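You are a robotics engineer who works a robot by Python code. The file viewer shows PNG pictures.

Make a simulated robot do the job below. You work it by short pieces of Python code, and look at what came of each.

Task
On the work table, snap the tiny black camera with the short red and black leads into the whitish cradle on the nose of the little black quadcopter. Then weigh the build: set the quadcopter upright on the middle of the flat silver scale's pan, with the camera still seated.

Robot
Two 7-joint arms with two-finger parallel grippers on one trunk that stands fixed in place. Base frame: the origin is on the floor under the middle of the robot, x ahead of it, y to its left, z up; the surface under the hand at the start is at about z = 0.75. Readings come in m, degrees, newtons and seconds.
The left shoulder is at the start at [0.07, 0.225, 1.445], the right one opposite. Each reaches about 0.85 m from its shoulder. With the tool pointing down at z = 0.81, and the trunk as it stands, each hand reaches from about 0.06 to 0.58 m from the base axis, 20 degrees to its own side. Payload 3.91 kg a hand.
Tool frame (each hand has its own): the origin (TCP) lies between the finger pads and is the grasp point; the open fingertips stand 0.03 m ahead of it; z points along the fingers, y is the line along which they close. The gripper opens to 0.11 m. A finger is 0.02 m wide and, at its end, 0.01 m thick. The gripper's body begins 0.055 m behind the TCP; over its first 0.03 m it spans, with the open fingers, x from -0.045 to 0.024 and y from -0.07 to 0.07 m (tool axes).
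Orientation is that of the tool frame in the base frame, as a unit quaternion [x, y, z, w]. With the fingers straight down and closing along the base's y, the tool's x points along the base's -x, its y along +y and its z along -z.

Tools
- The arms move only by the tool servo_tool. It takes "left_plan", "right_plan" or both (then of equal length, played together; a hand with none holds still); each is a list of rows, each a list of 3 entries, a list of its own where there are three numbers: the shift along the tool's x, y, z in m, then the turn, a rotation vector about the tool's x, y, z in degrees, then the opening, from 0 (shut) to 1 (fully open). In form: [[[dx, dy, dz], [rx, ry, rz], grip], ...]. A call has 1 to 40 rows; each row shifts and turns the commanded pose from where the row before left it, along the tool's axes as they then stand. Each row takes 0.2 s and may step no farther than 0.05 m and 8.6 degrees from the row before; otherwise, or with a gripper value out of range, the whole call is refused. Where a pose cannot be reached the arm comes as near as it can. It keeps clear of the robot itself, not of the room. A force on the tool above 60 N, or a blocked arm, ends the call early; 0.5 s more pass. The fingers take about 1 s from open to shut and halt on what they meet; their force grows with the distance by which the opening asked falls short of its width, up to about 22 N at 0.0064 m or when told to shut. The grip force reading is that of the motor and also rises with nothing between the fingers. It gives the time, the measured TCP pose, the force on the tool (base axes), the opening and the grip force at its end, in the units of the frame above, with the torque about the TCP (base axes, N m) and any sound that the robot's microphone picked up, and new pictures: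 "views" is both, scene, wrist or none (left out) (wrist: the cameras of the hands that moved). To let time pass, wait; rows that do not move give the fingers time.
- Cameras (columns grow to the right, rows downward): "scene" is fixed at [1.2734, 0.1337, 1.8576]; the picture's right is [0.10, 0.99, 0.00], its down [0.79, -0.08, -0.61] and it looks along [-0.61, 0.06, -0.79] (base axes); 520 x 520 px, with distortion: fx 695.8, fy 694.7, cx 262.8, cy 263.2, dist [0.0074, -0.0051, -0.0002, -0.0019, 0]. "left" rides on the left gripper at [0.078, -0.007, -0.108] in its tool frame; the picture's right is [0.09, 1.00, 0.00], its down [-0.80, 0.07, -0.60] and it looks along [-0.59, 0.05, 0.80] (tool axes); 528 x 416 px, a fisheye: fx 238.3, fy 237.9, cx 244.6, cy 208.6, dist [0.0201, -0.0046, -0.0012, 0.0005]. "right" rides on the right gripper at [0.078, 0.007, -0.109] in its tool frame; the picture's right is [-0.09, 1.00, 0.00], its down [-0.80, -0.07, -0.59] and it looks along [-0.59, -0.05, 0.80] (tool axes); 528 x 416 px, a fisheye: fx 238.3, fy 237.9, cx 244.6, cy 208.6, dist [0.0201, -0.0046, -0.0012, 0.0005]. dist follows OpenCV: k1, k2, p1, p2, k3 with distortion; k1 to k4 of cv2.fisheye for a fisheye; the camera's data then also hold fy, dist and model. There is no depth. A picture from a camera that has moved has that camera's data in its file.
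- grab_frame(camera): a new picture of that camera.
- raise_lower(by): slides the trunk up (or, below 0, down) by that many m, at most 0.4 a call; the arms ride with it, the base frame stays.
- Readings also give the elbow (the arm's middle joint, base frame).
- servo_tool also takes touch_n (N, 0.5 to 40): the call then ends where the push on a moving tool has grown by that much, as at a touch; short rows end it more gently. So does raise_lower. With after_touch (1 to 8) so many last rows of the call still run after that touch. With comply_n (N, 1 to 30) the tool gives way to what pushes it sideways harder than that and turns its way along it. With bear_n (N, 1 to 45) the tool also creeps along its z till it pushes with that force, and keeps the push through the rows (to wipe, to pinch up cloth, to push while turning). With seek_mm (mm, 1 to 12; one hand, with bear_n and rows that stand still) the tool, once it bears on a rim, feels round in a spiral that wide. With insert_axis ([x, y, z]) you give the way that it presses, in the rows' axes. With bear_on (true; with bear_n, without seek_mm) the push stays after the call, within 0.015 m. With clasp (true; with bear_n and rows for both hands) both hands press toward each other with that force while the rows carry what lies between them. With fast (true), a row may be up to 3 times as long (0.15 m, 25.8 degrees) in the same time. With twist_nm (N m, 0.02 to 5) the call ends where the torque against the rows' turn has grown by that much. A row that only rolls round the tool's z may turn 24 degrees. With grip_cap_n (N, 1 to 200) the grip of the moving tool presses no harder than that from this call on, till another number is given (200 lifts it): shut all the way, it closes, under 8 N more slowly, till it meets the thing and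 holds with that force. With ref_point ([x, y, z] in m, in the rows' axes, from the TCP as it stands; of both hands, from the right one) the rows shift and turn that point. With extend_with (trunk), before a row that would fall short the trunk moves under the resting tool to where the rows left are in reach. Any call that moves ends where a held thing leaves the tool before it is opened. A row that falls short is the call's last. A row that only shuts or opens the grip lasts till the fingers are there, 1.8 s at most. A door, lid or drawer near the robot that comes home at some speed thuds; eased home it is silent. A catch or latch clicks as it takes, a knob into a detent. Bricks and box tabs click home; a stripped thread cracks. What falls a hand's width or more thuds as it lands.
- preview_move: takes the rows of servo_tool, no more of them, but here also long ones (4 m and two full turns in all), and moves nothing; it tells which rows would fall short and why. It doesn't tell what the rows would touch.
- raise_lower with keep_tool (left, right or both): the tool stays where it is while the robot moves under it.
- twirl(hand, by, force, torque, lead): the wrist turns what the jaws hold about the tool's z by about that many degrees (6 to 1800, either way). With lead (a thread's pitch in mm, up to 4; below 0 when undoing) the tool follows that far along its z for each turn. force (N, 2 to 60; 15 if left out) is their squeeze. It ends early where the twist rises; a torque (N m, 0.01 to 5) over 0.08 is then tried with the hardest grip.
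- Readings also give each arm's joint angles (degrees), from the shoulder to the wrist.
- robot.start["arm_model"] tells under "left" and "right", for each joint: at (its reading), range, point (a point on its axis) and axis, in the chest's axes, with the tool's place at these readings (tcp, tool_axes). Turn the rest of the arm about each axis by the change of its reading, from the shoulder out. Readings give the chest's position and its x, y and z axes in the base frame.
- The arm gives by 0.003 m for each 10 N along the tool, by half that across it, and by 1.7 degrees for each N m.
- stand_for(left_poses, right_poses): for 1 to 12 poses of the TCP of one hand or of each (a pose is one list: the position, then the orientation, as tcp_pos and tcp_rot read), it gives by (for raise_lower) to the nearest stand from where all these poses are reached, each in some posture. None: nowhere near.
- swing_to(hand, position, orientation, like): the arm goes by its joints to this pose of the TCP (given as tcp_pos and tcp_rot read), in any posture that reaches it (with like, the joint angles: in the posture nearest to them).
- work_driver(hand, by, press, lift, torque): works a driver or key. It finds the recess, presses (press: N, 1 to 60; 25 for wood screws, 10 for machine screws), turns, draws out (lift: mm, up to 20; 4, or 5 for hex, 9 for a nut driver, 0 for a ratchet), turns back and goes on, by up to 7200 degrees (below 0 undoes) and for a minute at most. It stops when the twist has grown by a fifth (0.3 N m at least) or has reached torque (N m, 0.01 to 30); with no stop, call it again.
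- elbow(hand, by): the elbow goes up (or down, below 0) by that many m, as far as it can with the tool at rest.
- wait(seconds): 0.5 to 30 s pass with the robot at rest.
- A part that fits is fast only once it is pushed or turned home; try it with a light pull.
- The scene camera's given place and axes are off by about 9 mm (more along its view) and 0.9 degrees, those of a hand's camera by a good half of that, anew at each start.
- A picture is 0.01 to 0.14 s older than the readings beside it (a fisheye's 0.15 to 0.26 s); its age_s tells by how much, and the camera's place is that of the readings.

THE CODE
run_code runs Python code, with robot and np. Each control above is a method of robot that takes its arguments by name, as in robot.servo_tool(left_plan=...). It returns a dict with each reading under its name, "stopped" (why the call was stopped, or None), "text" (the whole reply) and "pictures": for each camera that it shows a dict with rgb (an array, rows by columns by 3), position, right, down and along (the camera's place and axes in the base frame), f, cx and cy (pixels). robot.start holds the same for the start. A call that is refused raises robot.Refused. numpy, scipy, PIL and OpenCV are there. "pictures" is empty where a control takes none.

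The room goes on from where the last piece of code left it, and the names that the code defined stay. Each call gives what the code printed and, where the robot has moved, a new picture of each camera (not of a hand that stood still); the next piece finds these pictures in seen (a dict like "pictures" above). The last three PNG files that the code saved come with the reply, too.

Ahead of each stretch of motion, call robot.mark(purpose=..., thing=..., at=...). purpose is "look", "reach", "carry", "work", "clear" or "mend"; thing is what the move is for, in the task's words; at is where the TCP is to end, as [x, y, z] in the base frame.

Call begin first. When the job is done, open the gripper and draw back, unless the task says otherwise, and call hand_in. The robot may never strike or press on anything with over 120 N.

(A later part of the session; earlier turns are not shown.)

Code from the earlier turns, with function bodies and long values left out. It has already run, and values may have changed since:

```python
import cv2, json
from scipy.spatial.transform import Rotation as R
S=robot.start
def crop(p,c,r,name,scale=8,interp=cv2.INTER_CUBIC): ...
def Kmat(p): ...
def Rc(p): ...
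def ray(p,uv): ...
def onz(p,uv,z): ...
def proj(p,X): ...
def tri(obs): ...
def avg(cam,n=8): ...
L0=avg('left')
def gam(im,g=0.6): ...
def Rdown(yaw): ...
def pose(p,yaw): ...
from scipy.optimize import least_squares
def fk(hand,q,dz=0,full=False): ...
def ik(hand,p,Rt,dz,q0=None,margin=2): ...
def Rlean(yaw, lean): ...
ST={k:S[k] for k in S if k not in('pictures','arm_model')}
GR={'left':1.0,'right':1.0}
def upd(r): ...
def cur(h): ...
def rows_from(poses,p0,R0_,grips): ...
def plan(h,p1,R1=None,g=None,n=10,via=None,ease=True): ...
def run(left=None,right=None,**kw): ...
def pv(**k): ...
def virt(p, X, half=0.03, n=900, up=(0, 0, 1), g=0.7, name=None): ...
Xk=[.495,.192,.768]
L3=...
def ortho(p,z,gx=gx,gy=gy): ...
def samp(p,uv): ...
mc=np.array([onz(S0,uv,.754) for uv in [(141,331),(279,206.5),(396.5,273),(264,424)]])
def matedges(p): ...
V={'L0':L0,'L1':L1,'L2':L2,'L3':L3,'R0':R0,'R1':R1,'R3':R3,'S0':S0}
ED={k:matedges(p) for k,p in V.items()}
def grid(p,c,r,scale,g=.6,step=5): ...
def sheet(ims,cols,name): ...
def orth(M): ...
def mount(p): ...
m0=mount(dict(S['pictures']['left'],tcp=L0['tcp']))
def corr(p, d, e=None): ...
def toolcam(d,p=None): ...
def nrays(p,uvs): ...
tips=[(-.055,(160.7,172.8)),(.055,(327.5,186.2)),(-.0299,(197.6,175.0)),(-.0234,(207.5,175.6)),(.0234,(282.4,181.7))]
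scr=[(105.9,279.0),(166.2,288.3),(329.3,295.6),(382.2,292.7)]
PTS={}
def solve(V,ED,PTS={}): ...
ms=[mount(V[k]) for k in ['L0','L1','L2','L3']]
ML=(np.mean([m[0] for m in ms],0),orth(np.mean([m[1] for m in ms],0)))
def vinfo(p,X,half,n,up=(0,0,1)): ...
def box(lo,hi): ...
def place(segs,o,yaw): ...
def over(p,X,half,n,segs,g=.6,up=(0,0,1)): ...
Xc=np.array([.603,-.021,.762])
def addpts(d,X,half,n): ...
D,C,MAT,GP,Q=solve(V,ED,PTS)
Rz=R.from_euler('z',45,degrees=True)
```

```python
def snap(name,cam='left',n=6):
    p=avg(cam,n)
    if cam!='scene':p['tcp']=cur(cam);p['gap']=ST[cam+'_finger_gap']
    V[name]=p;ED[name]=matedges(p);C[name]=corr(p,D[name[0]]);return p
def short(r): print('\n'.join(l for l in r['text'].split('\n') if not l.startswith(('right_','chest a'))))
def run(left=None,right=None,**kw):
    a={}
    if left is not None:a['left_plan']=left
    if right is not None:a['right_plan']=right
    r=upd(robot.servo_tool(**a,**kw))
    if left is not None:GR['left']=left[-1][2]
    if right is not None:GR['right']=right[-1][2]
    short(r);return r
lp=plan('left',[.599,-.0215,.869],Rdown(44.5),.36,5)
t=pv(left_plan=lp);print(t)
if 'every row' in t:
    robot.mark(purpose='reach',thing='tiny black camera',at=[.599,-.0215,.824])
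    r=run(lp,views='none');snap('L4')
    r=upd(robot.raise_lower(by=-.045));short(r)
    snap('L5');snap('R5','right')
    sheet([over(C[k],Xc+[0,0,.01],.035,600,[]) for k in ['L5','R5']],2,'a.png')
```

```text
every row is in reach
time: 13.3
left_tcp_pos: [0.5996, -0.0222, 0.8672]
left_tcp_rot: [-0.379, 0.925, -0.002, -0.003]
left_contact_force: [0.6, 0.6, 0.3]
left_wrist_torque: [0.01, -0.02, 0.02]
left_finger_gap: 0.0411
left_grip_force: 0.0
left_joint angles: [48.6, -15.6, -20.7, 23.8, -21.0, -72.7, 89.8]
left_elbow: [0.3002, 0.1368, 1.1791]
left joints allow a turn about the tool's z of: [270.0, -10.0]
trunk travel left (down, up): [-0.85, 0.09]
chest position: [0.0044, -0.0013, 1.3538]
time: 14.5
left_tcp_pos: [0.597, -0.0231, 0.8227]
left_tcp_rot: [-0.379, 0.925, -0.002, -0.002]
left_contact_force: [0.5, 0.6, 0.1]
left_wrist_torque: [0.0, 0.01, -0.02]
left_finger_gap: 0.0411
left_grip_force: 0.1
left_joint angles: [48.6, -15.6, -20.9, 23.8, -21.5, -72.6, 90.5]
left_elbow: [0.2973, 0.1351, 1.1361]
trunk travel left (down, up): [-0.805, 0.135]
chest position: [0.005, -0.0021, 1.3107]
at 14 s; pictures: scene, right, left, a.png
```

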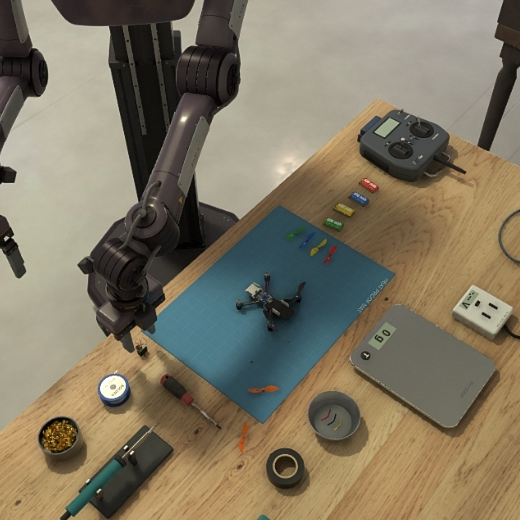

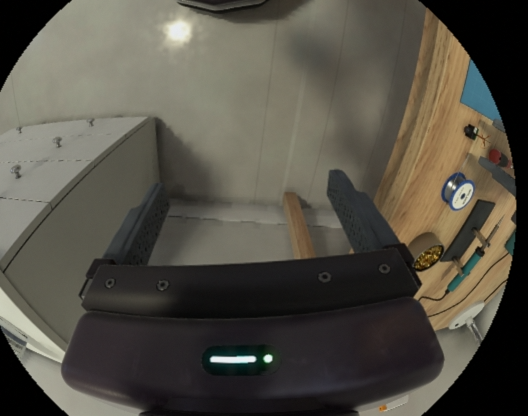

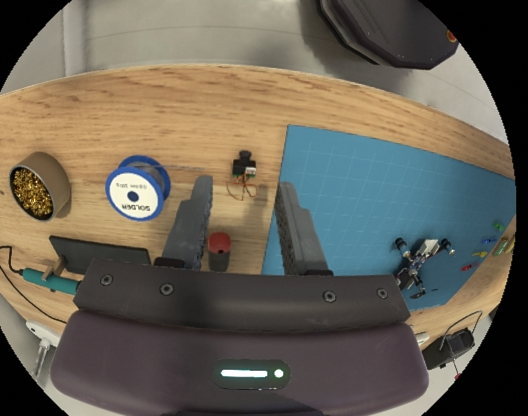

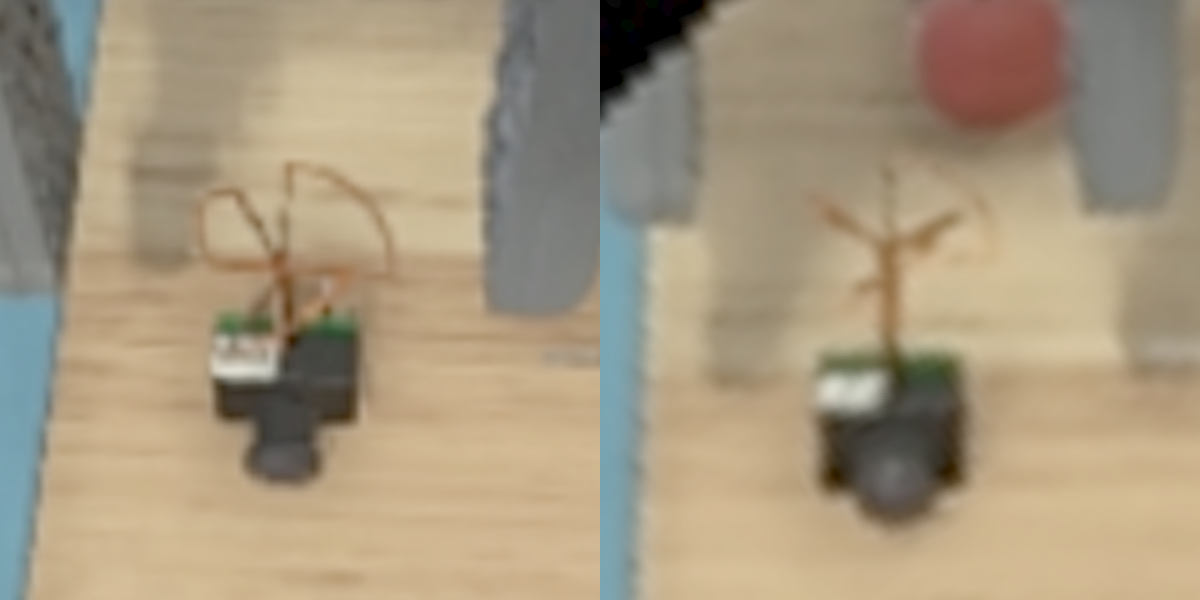

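```python
Xc=np.array([.5993,-.0216,.762])
sheet([over(C[k],Xc,.02,500,[],.5) for k in ['L4','L5','R5']],3,'a.png')
sheet([grid(V['L5'],(204,184),16,12),grid(V['L5'],(286,190),16,12),grid(V['R5'],(487,162),16,12),grid(V['R5'],(482,113),16,12)],2,'b.png')
```

```text
at 14 s; pictures: a.png, b.png
```

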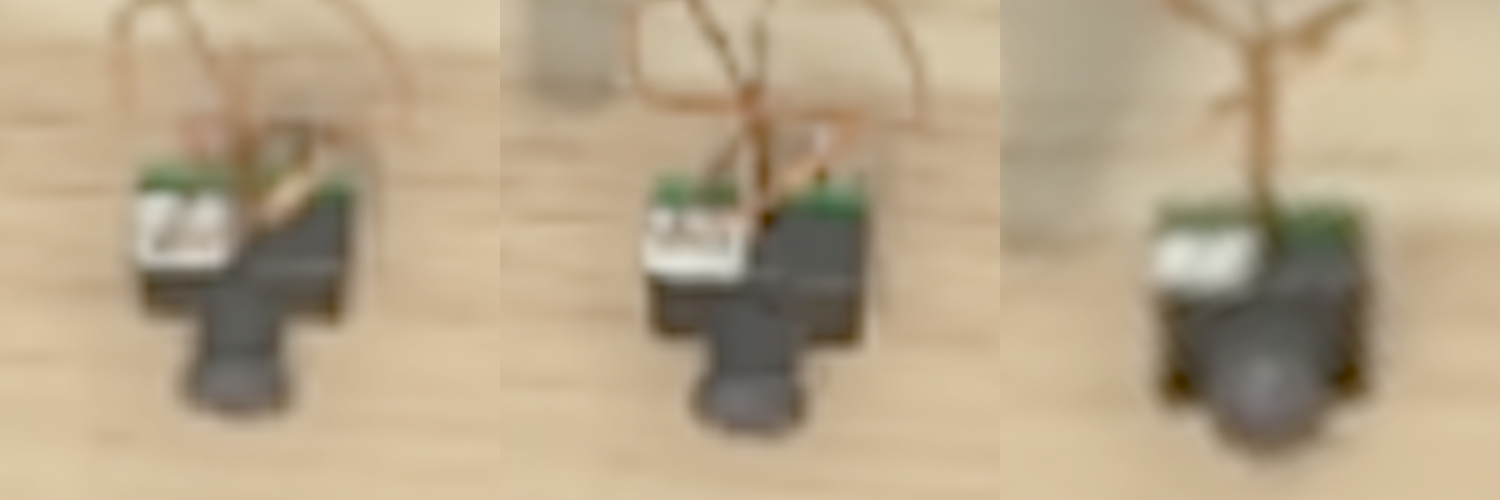

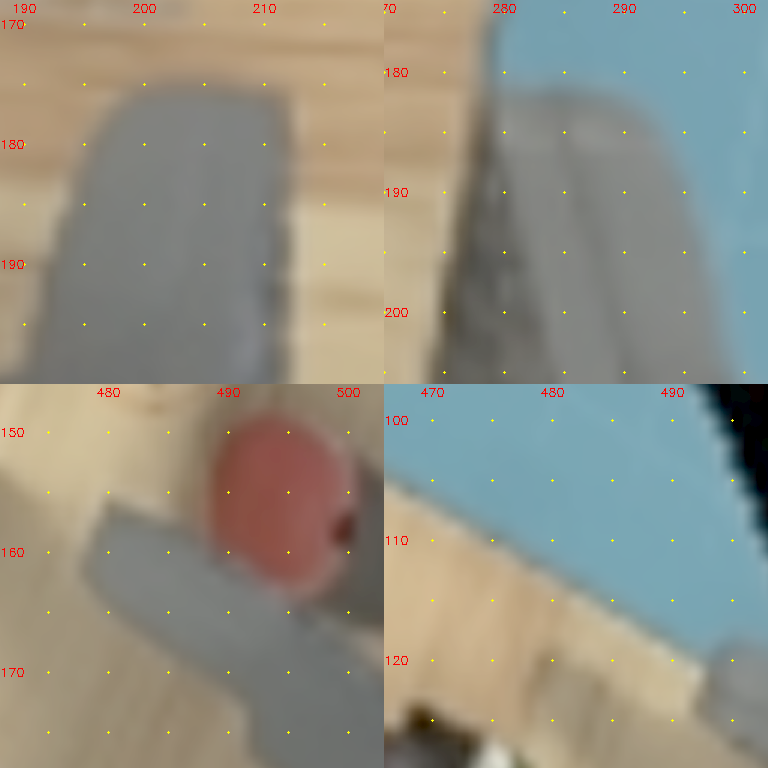

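```python
addpts({'white':dict(L4=(184,232),L5=(195,243),R5=(205,260)),'hub':dict(L5=(252,97),R5=(260,45)),
'bf+':dict(L4=(140,316),L5=(150,338),R5=(158,408)),'bf-':dict(L4=(345,325),L5=(363,348),R5=(370,398)),
'tb+':dict(L4=(140,163),L5=(150,175),R5=(153,203)),'tb-':dict(L4=(355,174),L5=(370,186),R5=(367,197)),
'tf+':dict(L4=(136,267),L5=(145,276),R5=(153,292)),'tf-':dict(L4=(350,272),L5=(367,282),R5=(371,282)),
'lens':dict(L4=(238,385),L5=(248,403),R5=(267,390))},Xc,.02,500)
PTS['tip-']={'L5':np.array([212.2,175.9]),'R5':np.array([479.8,155.6])}
PTS['tip+']={'L5':np.array([278.2,181.4]),'R5':np.array([491.4,124.0])}
tips=tips[:5]+[(-.02055,(212.2,175.9)),(.02055,(278.2,181.4))]
D,C,MAT,GP,Q=solve(V,ED,PTS)
tc=toolcam(D['L'])
def toolpose(k):
    Rt=Rc(C[k])@Rc(tc).T;return C[k]['position']-Rt@tc['position'],R.from_matrix(Rt)
tp,tR=toolpose('L5');print(tp,cur('left')[0])
for n,X in Q.items():
    if n[0]!='k':print(n,X,np.round(tR.inv().apply(X-tp)*1000,1),[float(np.round(np.linalg.norm(proj(C[k],X)[0]-uv),1)) for k,uv in PTS[n].items()])
```

```text
rms 0.39121707999431476 {'L': array([ 0.0007, -0.0067,  0.0016, -0.0006, -0.0031, -0.0022]), 'R': array([ 0.0012, -0.005 , -0.0005,  0.0072, -0.0007, -0.0017]), 'S': array([-0.0004,  0.0011, -0.0046,  0.0044, -0.0018, -0.005 ])} 
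sdL [0.0003 0.0018 0.0018 0.0022 0.0016 0.0012] 
mat [0.5089 0.2268 0.7511 0.7873 0.2991 0.4192] 45.109027002789944 [0.001  0.0007 0.0023 0.0016 0.0007 0.0009] 
grip [ 0.01    0.028   0.0265 -0.0664  0.0427  0.0234] [0.0013 0.0022 0.0022 0.0025 0.0013 0.0007]
[[-0.156  -0.1971  0.3289 -0.2904 -0.0663 -0.826 ]
 [ 0.3162  0.4447  0.3558 -0.7778  0.0174  1.0921]
 [ 0.4429 -0.0556 -0.4345 -0.2545 -0.3063 -0.3788]
 [-0.1442  0.2066  0.1112  0.055  -0.1105  0.5862]
 [-0.1082 -0.3769 -0.4421 -0.8652  0.7572  0.3252]
 [ 0.5821 -0.2876  0.0989 -0.3406 -0.8071 -0.9992]
 [-0.3362  0.2085 -0.1009  0.1071  0.3931  0.2753]
 [ 0.0653 -0.0151  0.0453  0.04    0.0895  0.1065]
 [-0.3471 -0.9579 -0.1006 -0.6641  0.2459 -0.3594]
 [-0.2434  0.2502 -0.2356  1.6654  0.4929 -0.0726]
 [ 0.0463  0.5593  0.3386  0.6184 -0.3375  0.3137]]
[ 0.5982 -0.0222  0.8235] [ 0.597  -0.0231  0.8227]
white [ 0.595  -0.0191  0.7631] [-0.3  4.7 60.4] [0.1, 0.2, 0.2, 0.3, 0.5, 0.1, 0.1, 0.2, 0.2]
hub [ 0.6    -0.0205  0.7814] [-2.8  0.1 42.1] [0.6, 0.3, 0.3, 0.1, 0.8, 0.7, 0.2]
bf+ [ 0.5904 -0.0184  0.7506] [ 2.4  8.4 72.9] [0.1, 0.3, 0.2, 0.0, 0.1, 0.2, 0.3]
bf- [ 0.6027 -0.0305  0.7506] [ 2.1 -8.8 73. ] [0.8, 0.1, 0.5, 0.1, 0.5, 0.1]
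tb+ [ 0.5961 -0.0128  0.7648] [-5.4  8.4 58.7] [0.8, 0.1, 0.1, 0.3, 0.0, 0.4, 0.0]
tb- [ 0.6082 -0.0249  0.7646] [-5.6 -8.8 59. ] [0.1, 0.1, 0.1, 0.3, 0.1, 0.1, 0.1, 0.2]
tf+ [ 0.5906 -0.018   0.7615] [ 2.1  8.5 62. ] [0.2, 0.1, 0.1]
tf- [ 0.6032 -0.03    0.7617] [ 1.5 -8.9 61.8] [0.2, 0.2, 0.1]
lens [ 0.5907 -0.0303  0.758 ] [10.6 -0.3 65.6] [0.2, 0.2, 0.1]
tip- [ 0.607  -0.0433  0.7924] [  8.3 -21.1  31.2] [0.1, 0.2]
tip+ [ 0.5774 -0.0118  0.791 ] [ 7.3 22.  32.5] [0.0, 0.1]
at 14 s; pictures: none, as the robot has not moved
```

```python
for n,X in Q.items():
    if n[0]=='k':print(n,X,np.round(Rz.inv().apply(X-[.495,.192,.75])*1000,1))
K0=(Q['kc-r']+Q['kc-f']+Q['kc+r']+Q['kc+f'])/4;print(K0)
def enh(im,lo=60,hi=190): return np.clip((im.astype(float)-lo)*255/(hi-lo),0,255).astype(np.uint8)
def cradle(h=6,w=10.1):
    return box([-6.5,w,-h],[6.5,w+2,0])+box([-6.5,-w-2,-h],[6.5,-w,0])+box([7,-3,-h],[9,3,0])+box([-11,-w-2,-h-2],[9,w+2,-h])
Xk2=K0-[0,0,.004]
sheet([enh(over(C[k],Xk2,.02,500,[],1)) for k in ['L1','L3','L2']]+[over(C[k],Xk2,.02,500,place(cradle(),K0,45),.8) for k in ['L1','L3','L2']],3,'a.png')
sheet([enh(over(C[k],Xk2,.02,500,[],1)) for k in ['L4','L5','S0']]+[over(C[k],Xk2,.02,500,place(cradle(),K0,45),.8) for k in ['L4','L5','S0']],3,'b.png')
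```

```text
kf+ [0.4714 0.1916 0.7647] [-17.   16.4  14.7]
kf- [0.4884 0.1752 0.7639] [-16.5  -7.2  13.9]
ktab [0.4934 0.1971 0.7723] [ 2.5  4.8 22.3]
kc-r [0.5004 0.1879 0.772 ] [ 0.9 -6.7 22. ]
kc-f [0.4915 0.1793 0.7717] [-11.5  -6.5  21.7]
kc+r [0.4845 0.204  0.7722] [ 1.1 15.9 22.2]
kc+f [0.4754 0.1942 0.7728] [-12.3  15.4  22.8]
kg+ [0.4978 0.2078 0.7663] [13.2  9.2 16.3]
kg- [0.5042 0.2013 0.7662] [13.1  0.1 16.2]
kchip [0.5086 0.2122 0.7668] [23.9  4.6 16.8]
[0.4879 0.1913 0.7722]
at 14 s; pictures: a.png, b.png
```

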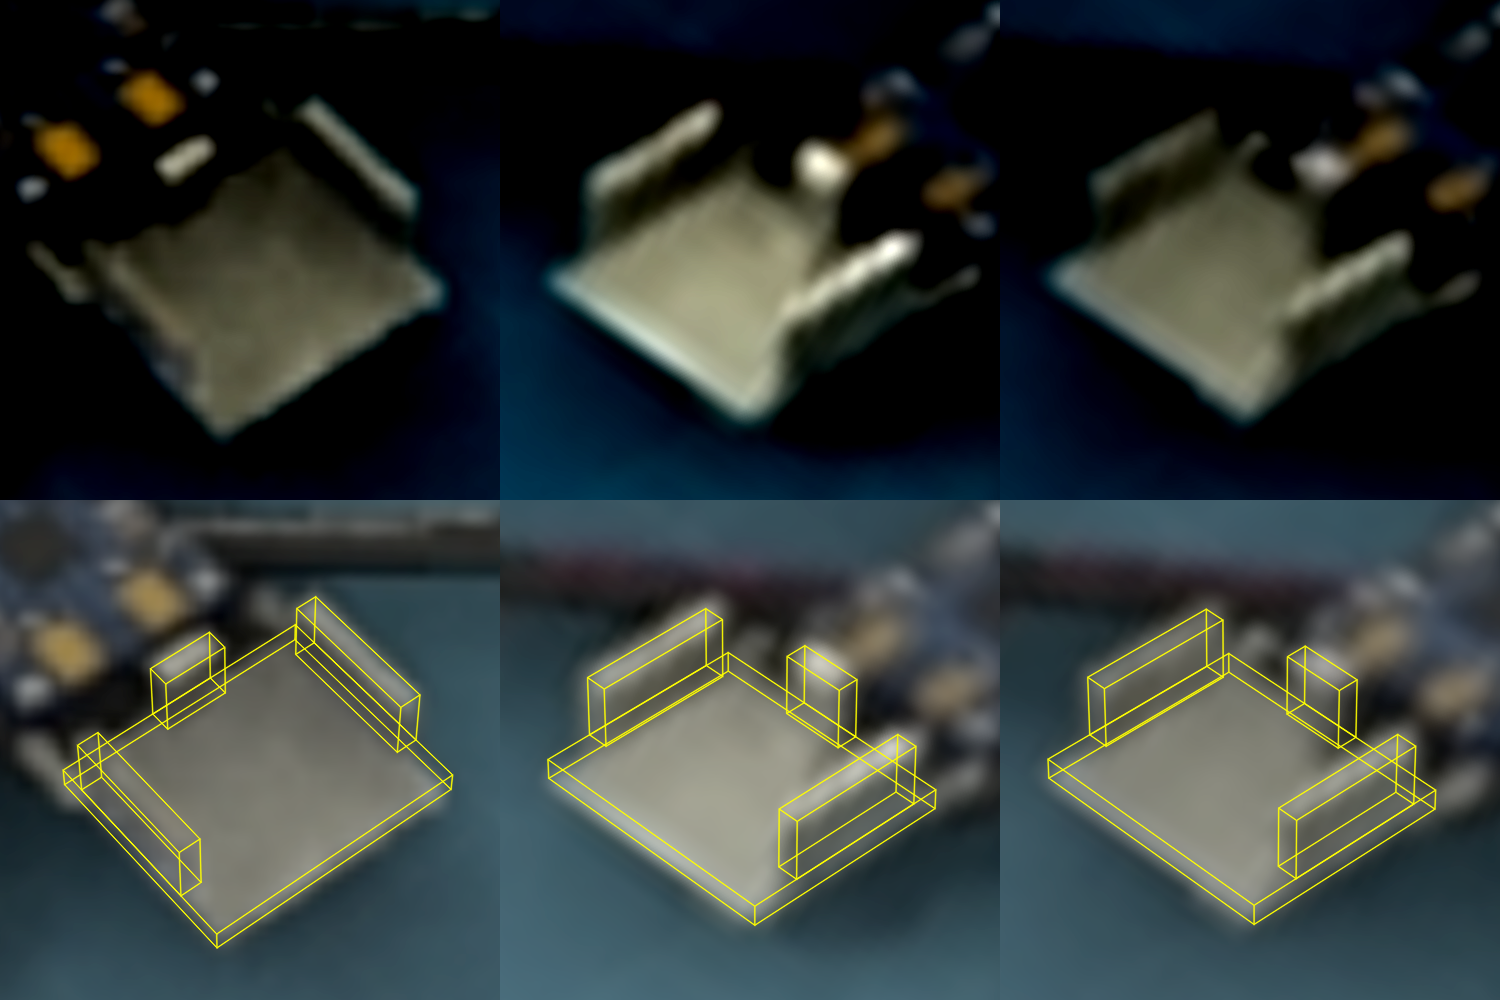

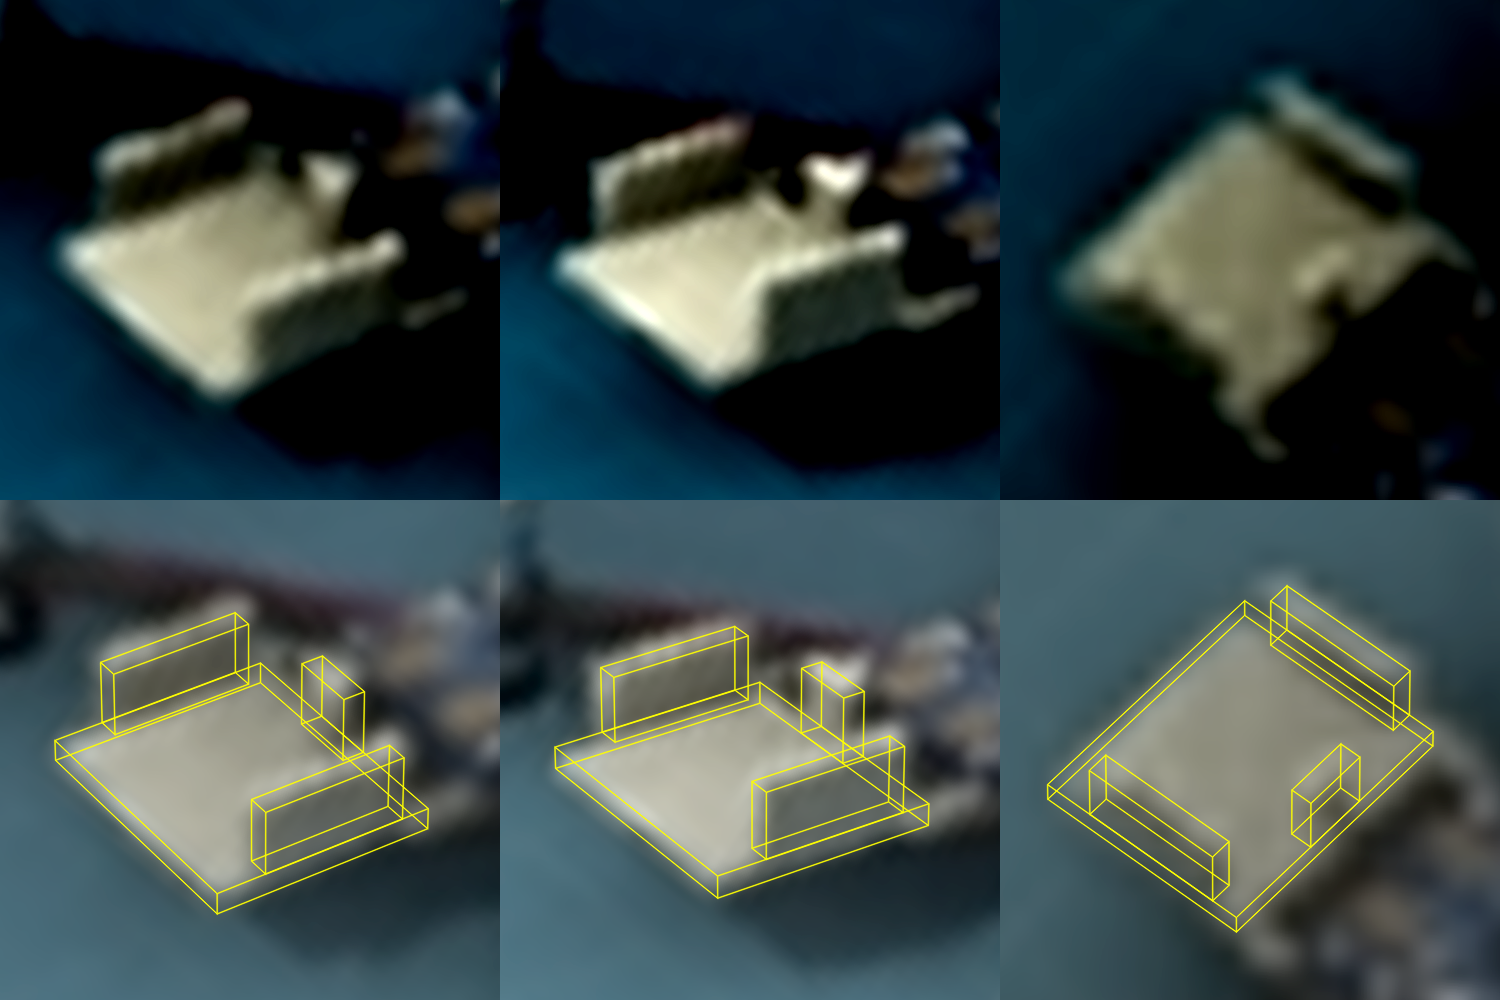

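```python
robot.mark(purpose='reach',thing='tiny black camera',at=[.598,-.022,.789])
r=upd(robot.raise_lower(by=-.034));short(r)
snap('L6');snap('R6','right')
sheet([over(C[k],Xc,.035,750,[],.55) for k in ['L6','R6']],2,'a.png')
```

```text
time: 15.6
left_tcp_pos: [0.5982, -0.021, 0.7882]
left_tcp_rot: [-0.379, 0.926, -0.003, -0.002]
left_contact_force: [0.1, -1.1, -0.5]
left_wrist_torque: [0.0, 0.0, 0.0]
left_finger_gap: 0.0411
left_grip_force: 0.0
left_joint angles: [48.7, -15.6, -20.9, 23.6, -21.4, -72.5, 90.3]
left_elbow: [0.2957, 0.1375, 1.1034]
trunk travel left (down, up): [-0.771, 0.169]
chest position: [0.0043, -0.0014, 1.2745]
at 16 s; pictures: scene, right, left, a.png
```

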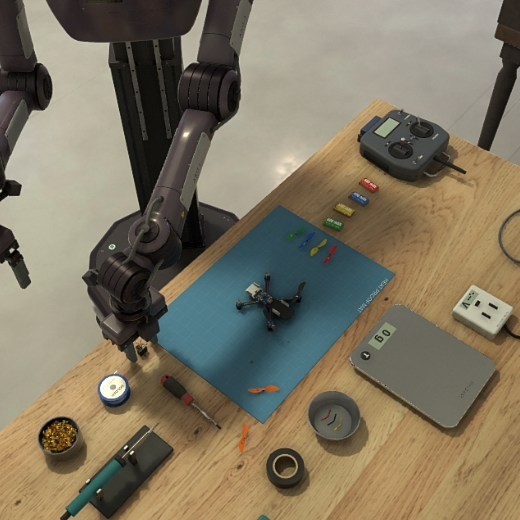

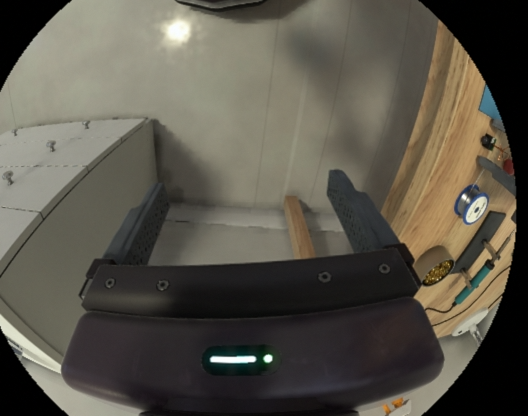

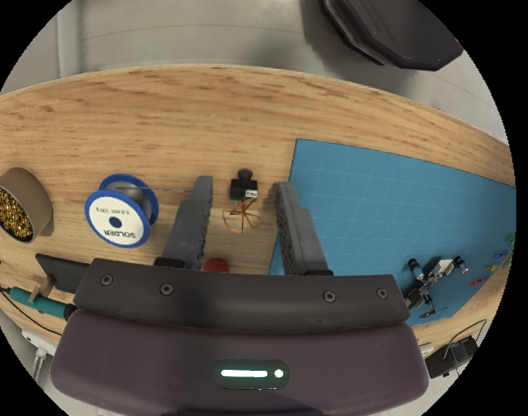

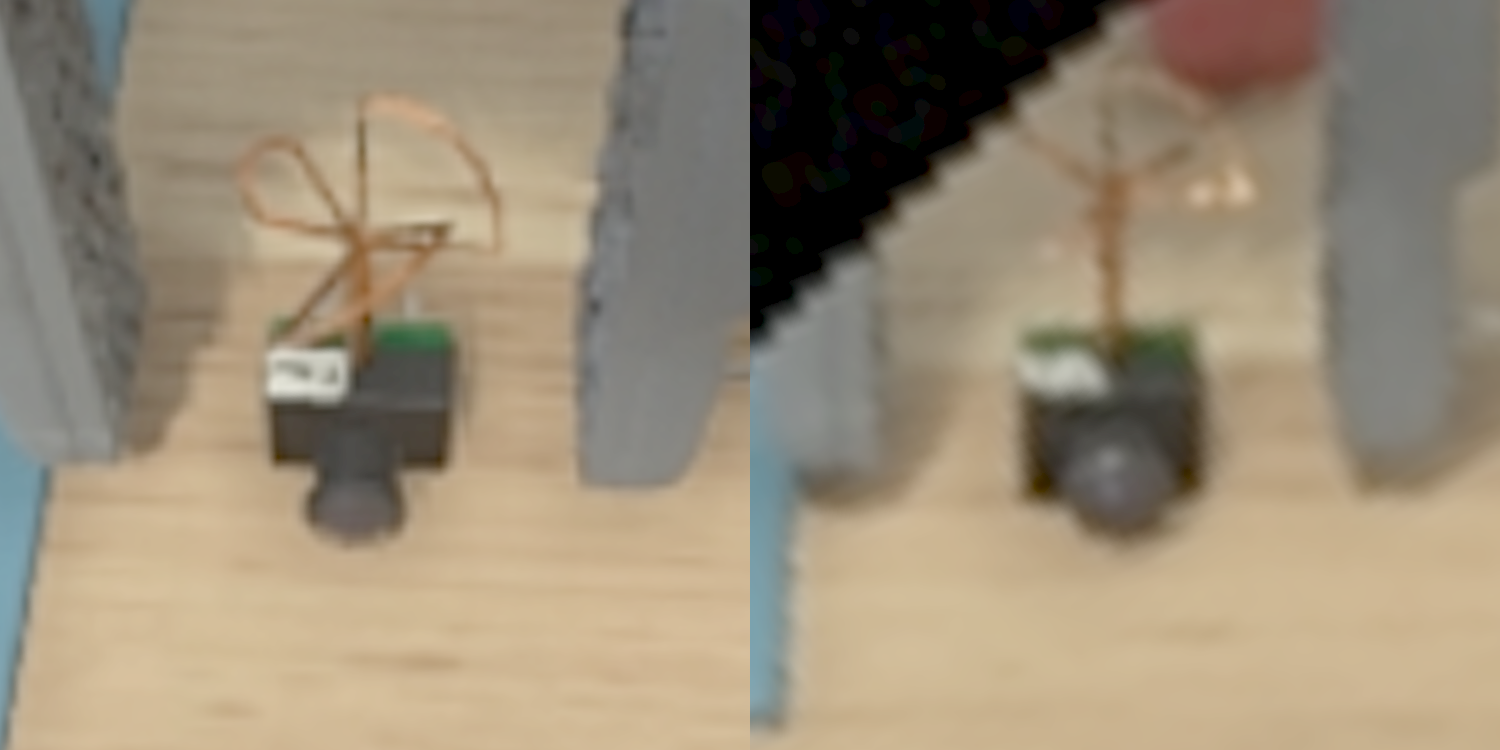

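```python
addpts({'white':dict(L6=(306,375),R6=(314,372)),'hub':dict(L6=(357,245),R6=(363,185)),
'bf+':dict(L6=(272,464),R6=(274,500)),'bf-':dict(L6=(447,471),R6=(456,487)),
'tb+':dict(L6=(270,319),R6=(270,327)),'tb-':dict(L6=(453,324),R6=(448,320)),
'tf+':dict(L6=(264,401),R6=(272,400)),'tf-':dict(L6=(453,407),R6=(456,392)),
'lens':dict(L6=(356,510),R6=(367,478))},Xc,.035,750)
del PTS['tip-'],PTS['tip+']
b6=vinfo(C['R6'],Xc,.035,750)[1];t6={'+':b6((134,472)),'-':b6((598,460))}
D,C,MAT,GP,Q=solve(V,ED,PTS);tc=toolcam(D['L'])
tp,tR=toolpose('L6');print(tp,cur('left')[0])
for n,X in Q.items():
    if n[0]!='k':print(n,X,np.round(tR.inv().apply(X-tp)*1000,1))
for s,uv in [('-',(212.2,175.9)),('+',(278.2,181.4))]:
    X,e=tri([(C['L6'],uv),(C['R6'],t6[s])]);print(s,X,np.round(tR.inv().apply(X-tp)*1000,1),e)
def rect(p,o,yaw,half,n=600,g=.8):
    # top view on the plane through o: up = +u, right = -v
    Rz=R.from_euler('z',yaw,degrees=True);s=np.linspace(half,-half,n);Vv,U=np.meshgrid(s,s)
    uv=proj(p,o+Rz.apply(np.c_[U.ravel(),Vv.ravel(),0*U.ravel()])).reshape(n,n,2).astype(np.float32)
    return gam(cv2.remap(p['rgb'],uv[...,0],uv[...,1],cv2.INTER_CUBIC),g)
o=np.array([tp[0],tp[1],Q['bf+'][2]])
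sheet([enh(rect(C[k],o,44.5,.06,600,1),40,200) for k in ['L5','L6','R5','R6']],2,'a.png')
```

```text
rms 0.39701185443521025 {'L': array([ 0.0006, -0.0067,  0.0015, -0.0009, -0.0026, -0.0021]), 'R': array([ 0.0012, -0.0049, -0.0003,  0.0078, -0.0003, -0.0016]), 'S': array([-0.0002,  0.0009, -0.0039,  0.0044, -0.0019, -0.005 ])} 
sdL [0.0003 0.0018 0.0018 0.0021 0.0016 0.0011] 
mat [0.5088 0.2269 0.7513 0.7875 0.299  0.419 ] 45.11783572184075 [0.001  0.0007 0.0023 0.0015 0.0007 0.0009] 
grip [ 0.01    0.0279  0.0262 -0.0663  0.0429  0.0236] [0.0012 0.0022 0.0022 0.0025 0.0013 0.0007]
[[-0.1957 -0.2585  0.2553 -0.3893  0.0628 -0.8581]
 [ 0.268   0.5196  0.3511 -0.9219  0.0952  1.0806]
 [ 0.3789  0.1364 -0.5588 -0.2245 -0.255  -0.298 ]
 [-0.2139  0.3934 -0.0232  0.1115 -0.0459  0.6352]
 [-0.1516 -0.3349 -0.4125 -0.8905  0.6432  0.4431]
 [ 0.4887 -0.1807  0.0977 -0.2066 -0.7281 -0.8778]
 [-0.4415  0.3835 -0.0897  0.2663  0.4444  0.4564]
 [ 0.0579 -0.0092  0.0431  0.0382  0.0895  0.1084]
 [-0.4689 -0.6654 -0.1717 -0.8131  0.2928 -0.3015]
 [-0.3557  0.574  -0.3363  1.5545  0.5025  0.0658]
 [-0.0558  0.7729  0.3862  0.8045 -0.2681  0.4942]
 [ 0.4503 -1.091   0.5254  0.573  -0.0288 -0.4422]
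 [ 0.2675 -0.453  -0.077  -0.3364 -0.1192 -0.53  ]]
[ 0.5987 -0.0212  0.7891] [ 0.5982 -0.021   0.7882]
white [ 0.5948 -0.0188  0.7633] [ 1.   4.5 25.8]
hub [ 0.5998 -0.0205  0.7814] [-1.3 -0.2  7.7]
bf+ [ 0.5902 -0.0181  0.7508] [ 3.6  8.3 38.3]
bf- [ 0.6023 -0.0304  0.7512] [ 3.6 -9.  37.9]
tb+ [ 0.5958 -0.0126  0.765 ] [-4.1  8.3 24.1]
tb- [ 0.608  -0.0246  0.7649] [-4.4 -8.9 24.2]
tf+ [ 0.5905 -0.0177  0.7617] [ 3.2  8.4 27.4]
tf- [ 0.6031 -0.0297  0.7616] [ 2.6 -9.1 27.5]
lens [ 0.5904 -0.0302  0.7582] [12.  -0.5 30.9]
- [ 0.6082 -0.0422  0.7571] [  7.8 -21.5  32.1] [array([-0.4, -0. ]), array([ 0.1, -0.2])]
+ [ 0.5781 -0.0114  0.7569] [ 7.6 21.5 32.2] [array([-0.6, -0.2]), array([ 0.2, -0.3])]
at 16 s; pictures: a.png
```

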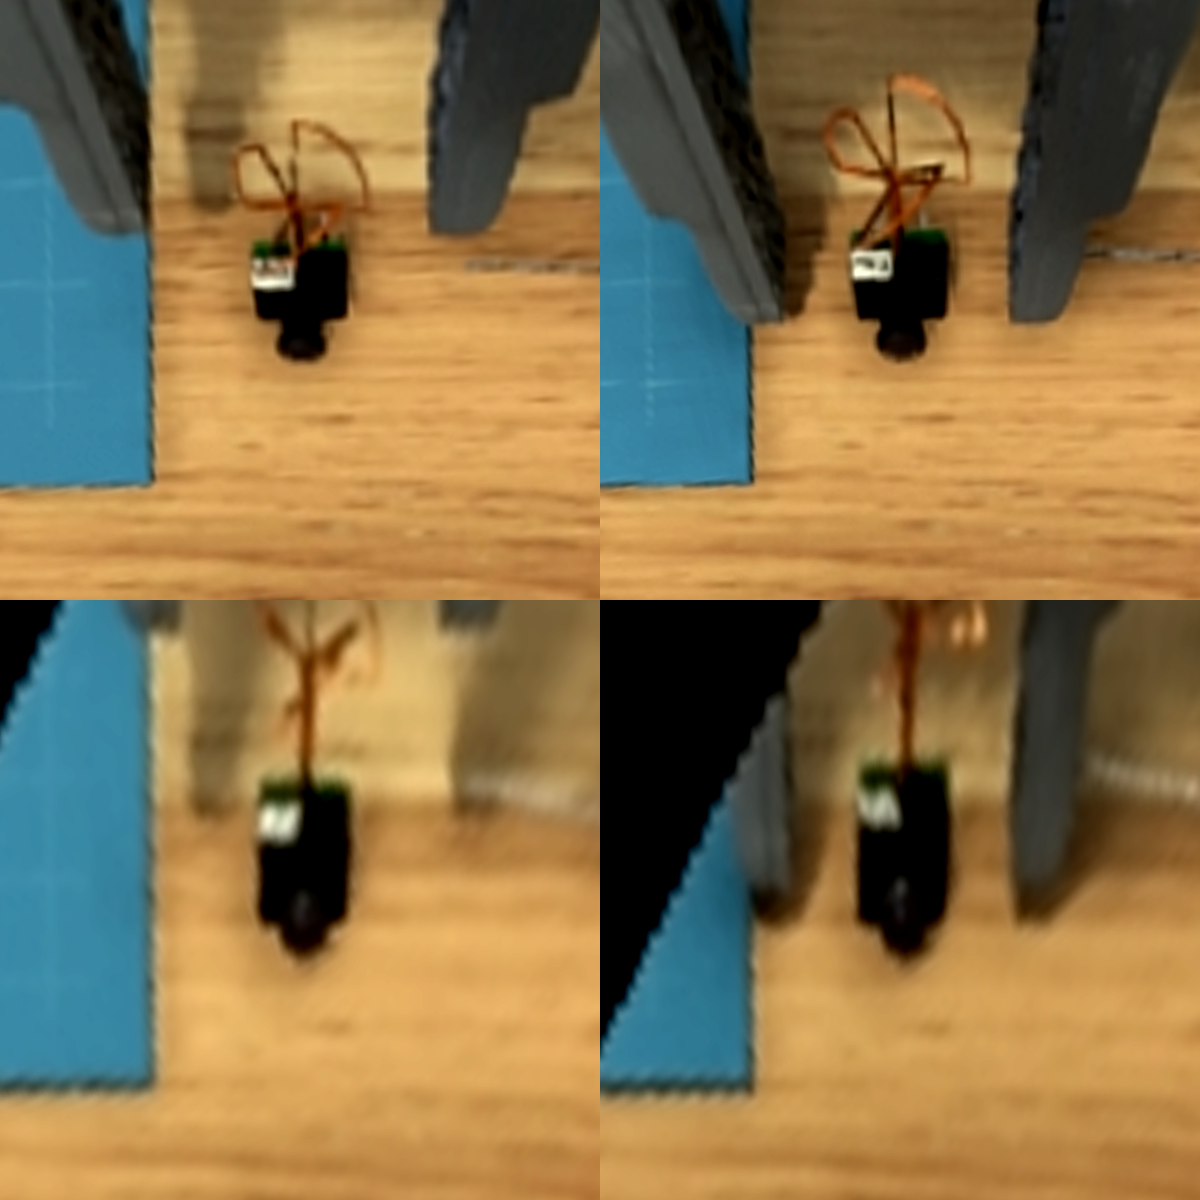

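```python
robot.mark(purpose='reach',thing='tiny black camera',at=[.598,-.0215,.791])
r=run([[[0,0,-.001],[0,0,0],.31],[[0,0,-.001],[0,0,0],.26]],views='none',grip_cap_n=7)
snap('L7');snap('R7','right')
sheet([over(C[k],Xc,.035,750,[],.55) for k in ['L7','R7']],2,'a.png')
def shift(a,b,c,r):
    A=cv2.cvtColor(a['rgb'],cv2.COLOR_RGB2GRAY).astype(np.float32);B=cv2.cvtColor(b['rgb'],cv2.COLOR_RGB2GRAY).astype(np.float32)
    x0,y0=int(c[0]-r[0]),int(c[1]-r[1]);W=np.array([[1,0,x0],[0,1,y0]],np.float32)
    cc,W=cv2.findTransformECC(A[y0:y0+2*r[1],x0:x0+2*r[0]].copy(),B,W,cv2.MOTION_TRANSLATION,(3,100,1e-5),None,3);return W[:,2]-[x0,y0],cc
print(shift(V['L6'],V['L7'],(244,183),(16,16)))
print(proj(tc,[[.002,0,.028],[.002,0,.030],[.003,0,.028]]))
for c in [(120,130),(240,110),(380,120),(120,215),(440,280)]:
    X=onz(C['L6'],c,.751);Xt=tR.inv().apply(X-tp)
    print(c,shift(V['L6'],V['L7'],c,(25,25)),proj(tc,Xt+[0,0,.002])-proj(tc,Xt))
```

```text
time: 16.8
left_tcp_pos: [0.5988, -0.0213, 0.791]
left_tcp_rot: [-0.379, 0.926, -0.002, -0.001]
left_contact_force: [0.0, 0.1, -0.2]
left_wrist_torque: [-0.02, 0.0, 0.01]
left_finger_gap: 0.029
left_grip_force: 0.2
left_joint angles: [48.2, -15.4, -21.0, 25.0, -21.8, -73.3, 90.8]
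left_elbow: [0.2973, 0.138, 1.0961]
left joints allow a turn about the tool's z of: [270.0, -10.0]
trunk travel left (down, up): [-0.771, 0.169]
chest position: [0.0047, -0.0015, 1.2744]
(array([-1.3042, -1.6878]), 0.9765142552244486)
[[244.0449 189.1596]
 [244.0589 187.5496]
 [244.1803 187.8454]]
(120, 130) (array([ 1.2597, -0.6571]), 0.9788333882141623) [[ 1.3065 -0.9612]]
(240, 110) (array([-1.2451,  0.0266]), 0.9843077126101659) [[ 0.0677 -0.7231]]
(380, 120) (array([-3.2639, -0.3911]), 0.9767366144177146) [[-1.4103 -0.8692]]
(120, 215) (array([ 1.3498, -2.5172]), 0.9915620371576838) [[ 0.9228 -1.4734]]
(440, 280) (array([-1.9922, -1.5933]), 0.9837874139617271) [[-0.6286 -1.0902]]
at 17 s; pictures: scene, left, a.png
```

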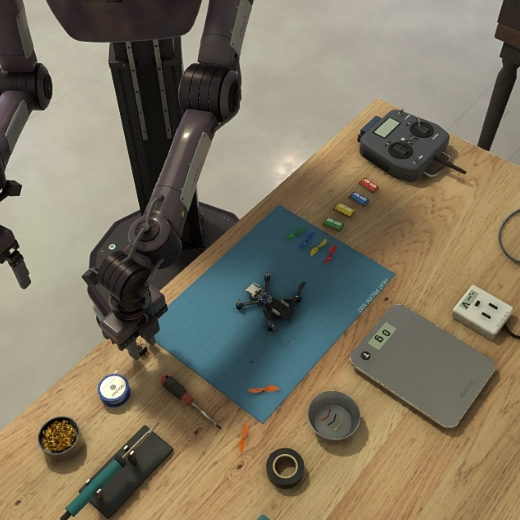

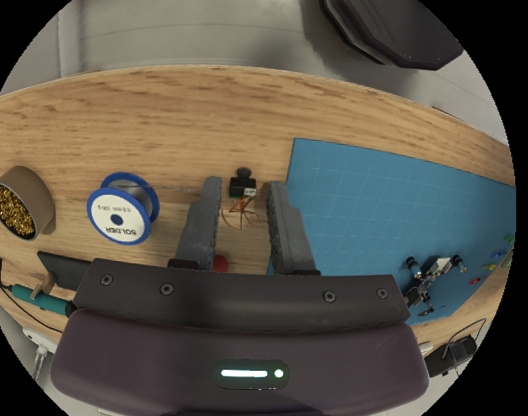

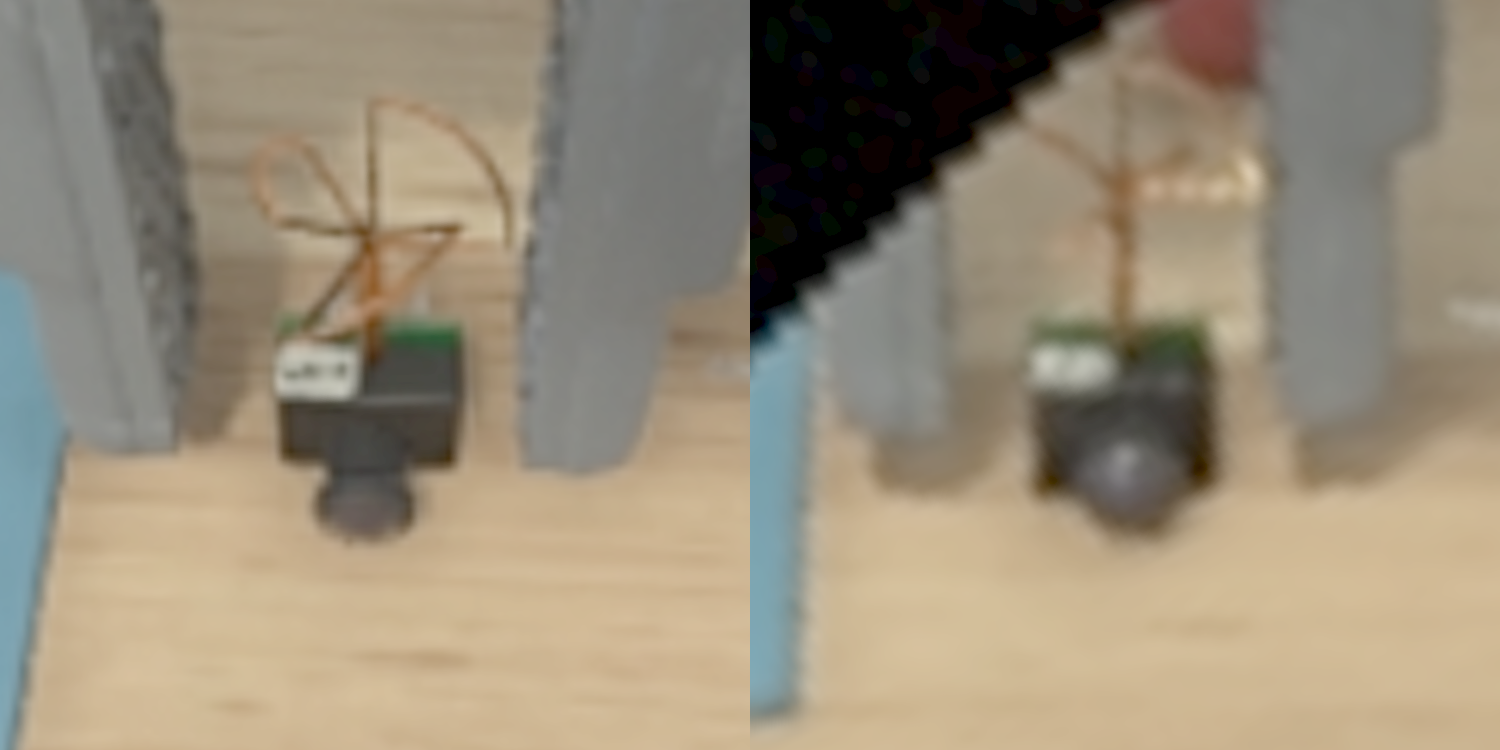

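```python
def relmove(a,b,z=.751,cs=[(120,130),(180,110),(240,110),(310,110),(380,120),(60,140),(440,140),(300,145),(480,165)]):
    tp,tR=toolpose(a);Xs=[];us=[]
    for c in cs:
        try: s,cc=shift(V[a],V[b],c,(22,22))
        except Exception: continue
        if cc>.9: Xs.append(tR.inv().apply(onz(C[a],c,z)-tp));us.append(np.array(c)+s)
    Xs=np.array(Xs);f=lambda x:np.r_[(proj(tc,R.from_rotvec(x[3:]).inv().apply(Xs-x[:3]))-us).ravel()/.1,x[3:]/.003]
    s=least_squares(f,np.zeros(6),x_scale=.001);return s.x[:3]*1000,np.degrees(s.x[3:]),len(Xs)
print(relmove('L6','L7'))
r=upd(robot.raise_lower(by=-.0014));short(r)
snap('L8');snap('R8','right');print(relmove('L6','L8'))
sheet([over(C[k],Xc,.035,750,[],.55) for k in ['L8','R8']],2,'a.png')
```

```text
(array([ 0.671 ,  0.9783, -3.0779]), array([ 0.2145,  0.1191, -0.0089]), 9)
time: 17.3
left_tcp_pos: [0.5981, -0.0226, 0.7906]
left_tcp_rot: [-0.379, 0.926, -0.002, -0.001]
left_contact_force: [-0.2, 0.4, -0.8]
left_wrist_torque: [0.01, 0.02, -0.01]
left_finger_gap: 0.029
left_grip_force: 0.1
left_joint angles: [48.1, -15.4, -21.2, 25.0, -21.7, -73.2, 90.8]
left_elbow: [0.2962, 0.1399, 1.0937]
trunk travel left (down, up): [-0.77, 0.17]
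chest position: [0.0047, -0.0015, 1.2744]
(array([ 0.0807,  0.6932, -2.7915]), array([0.0623, 0.0753, 0.0058]), 9)
at 17 s; pictures: scene, a.png
```

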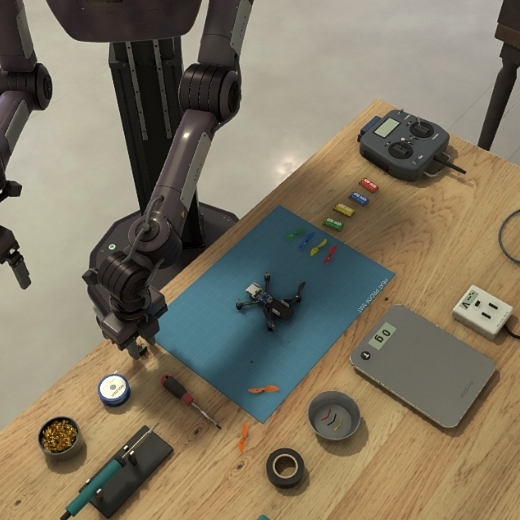

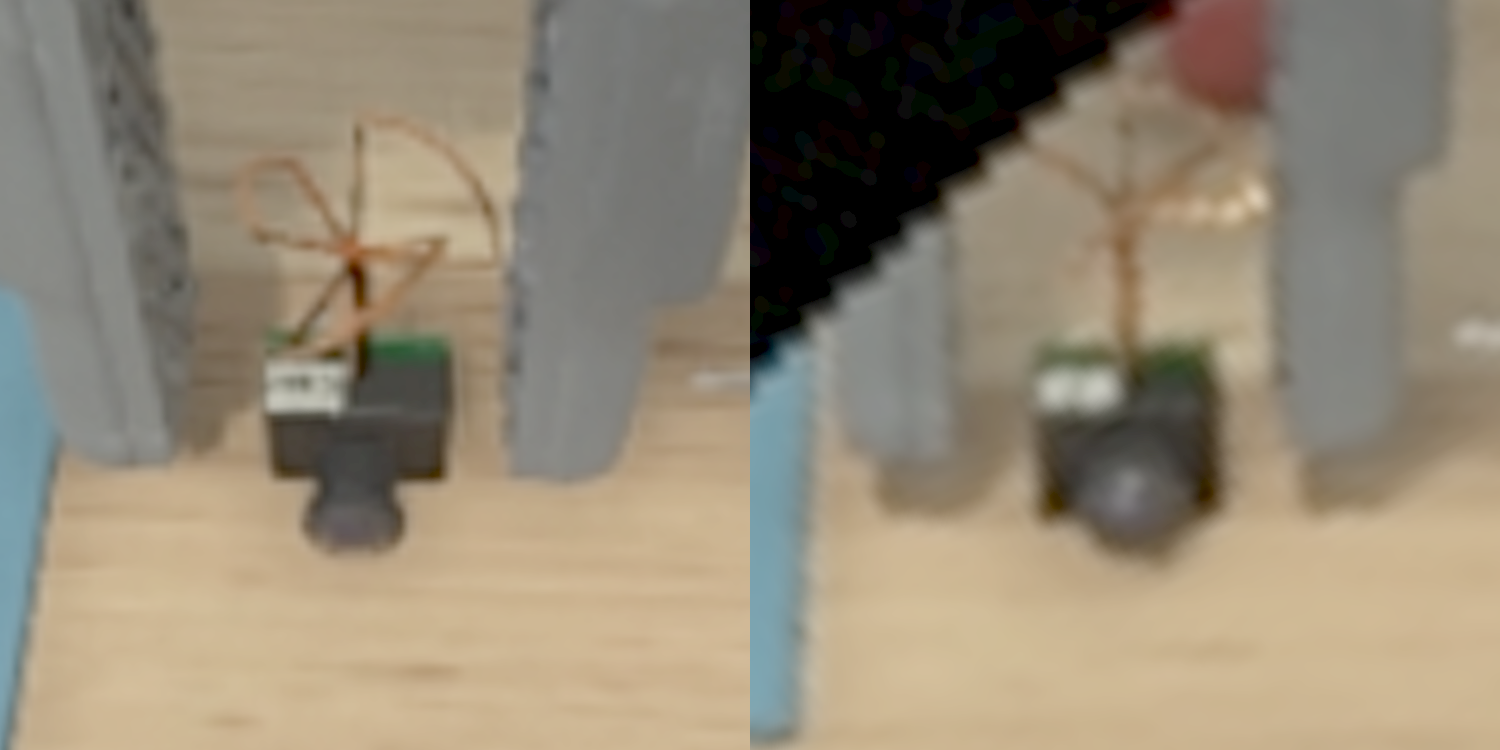

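```python
robot.mark(purpose='reach',thing='tiny black camera',at=[.5985,-.022,.790])
r=run([[[0,-.0006,.001],[0,0,0],.26],[[0,0,0],[0,0,0],0],[[0,0,0],[0,0,0],0]],views='none',grip_cap_n=7)
snap('L9');snap('R9','right');print(relmove('L6','L9'))
sheet([over(C[k],Xc,.035,750,[],.55) for k in ['L9','R9']],2,'a.png')
```

```text
time: 18.8
left_tcp_pos: [0.5989, -0.0217, 0.7889]
left_tcp_rot: [-0.379, 0.926, 0.001, -0.002]
left_contact_force: [-0.2, -0.2, 1.2]
left_mean force: [-0.07, 0.44, 1.11]
left_wrist_torque: [0.02, -0.03, 0.01]
left_finger_gap: 0.0216
left_grip_force: 5.9
left_joint angles: [49.6, -16.1, -21.0, 22.1, -20.5, -72.3, 89.7]
left_elbow: [0.2988, 0.1344, 1.1053]
left joints allow a turn about the tool's z of: [270.0, -10.0]
trunk travel left (down, up): [-0.77, 0.17]
chest position: [0.0044, -0.0014, 1.2745]
(array([ 0.299 ,  0.1276, -0.74  ]), array([-0.2264,  0.0047,  0.0242]), 9)
at 19 s; pictures: scene, left, a.png
```

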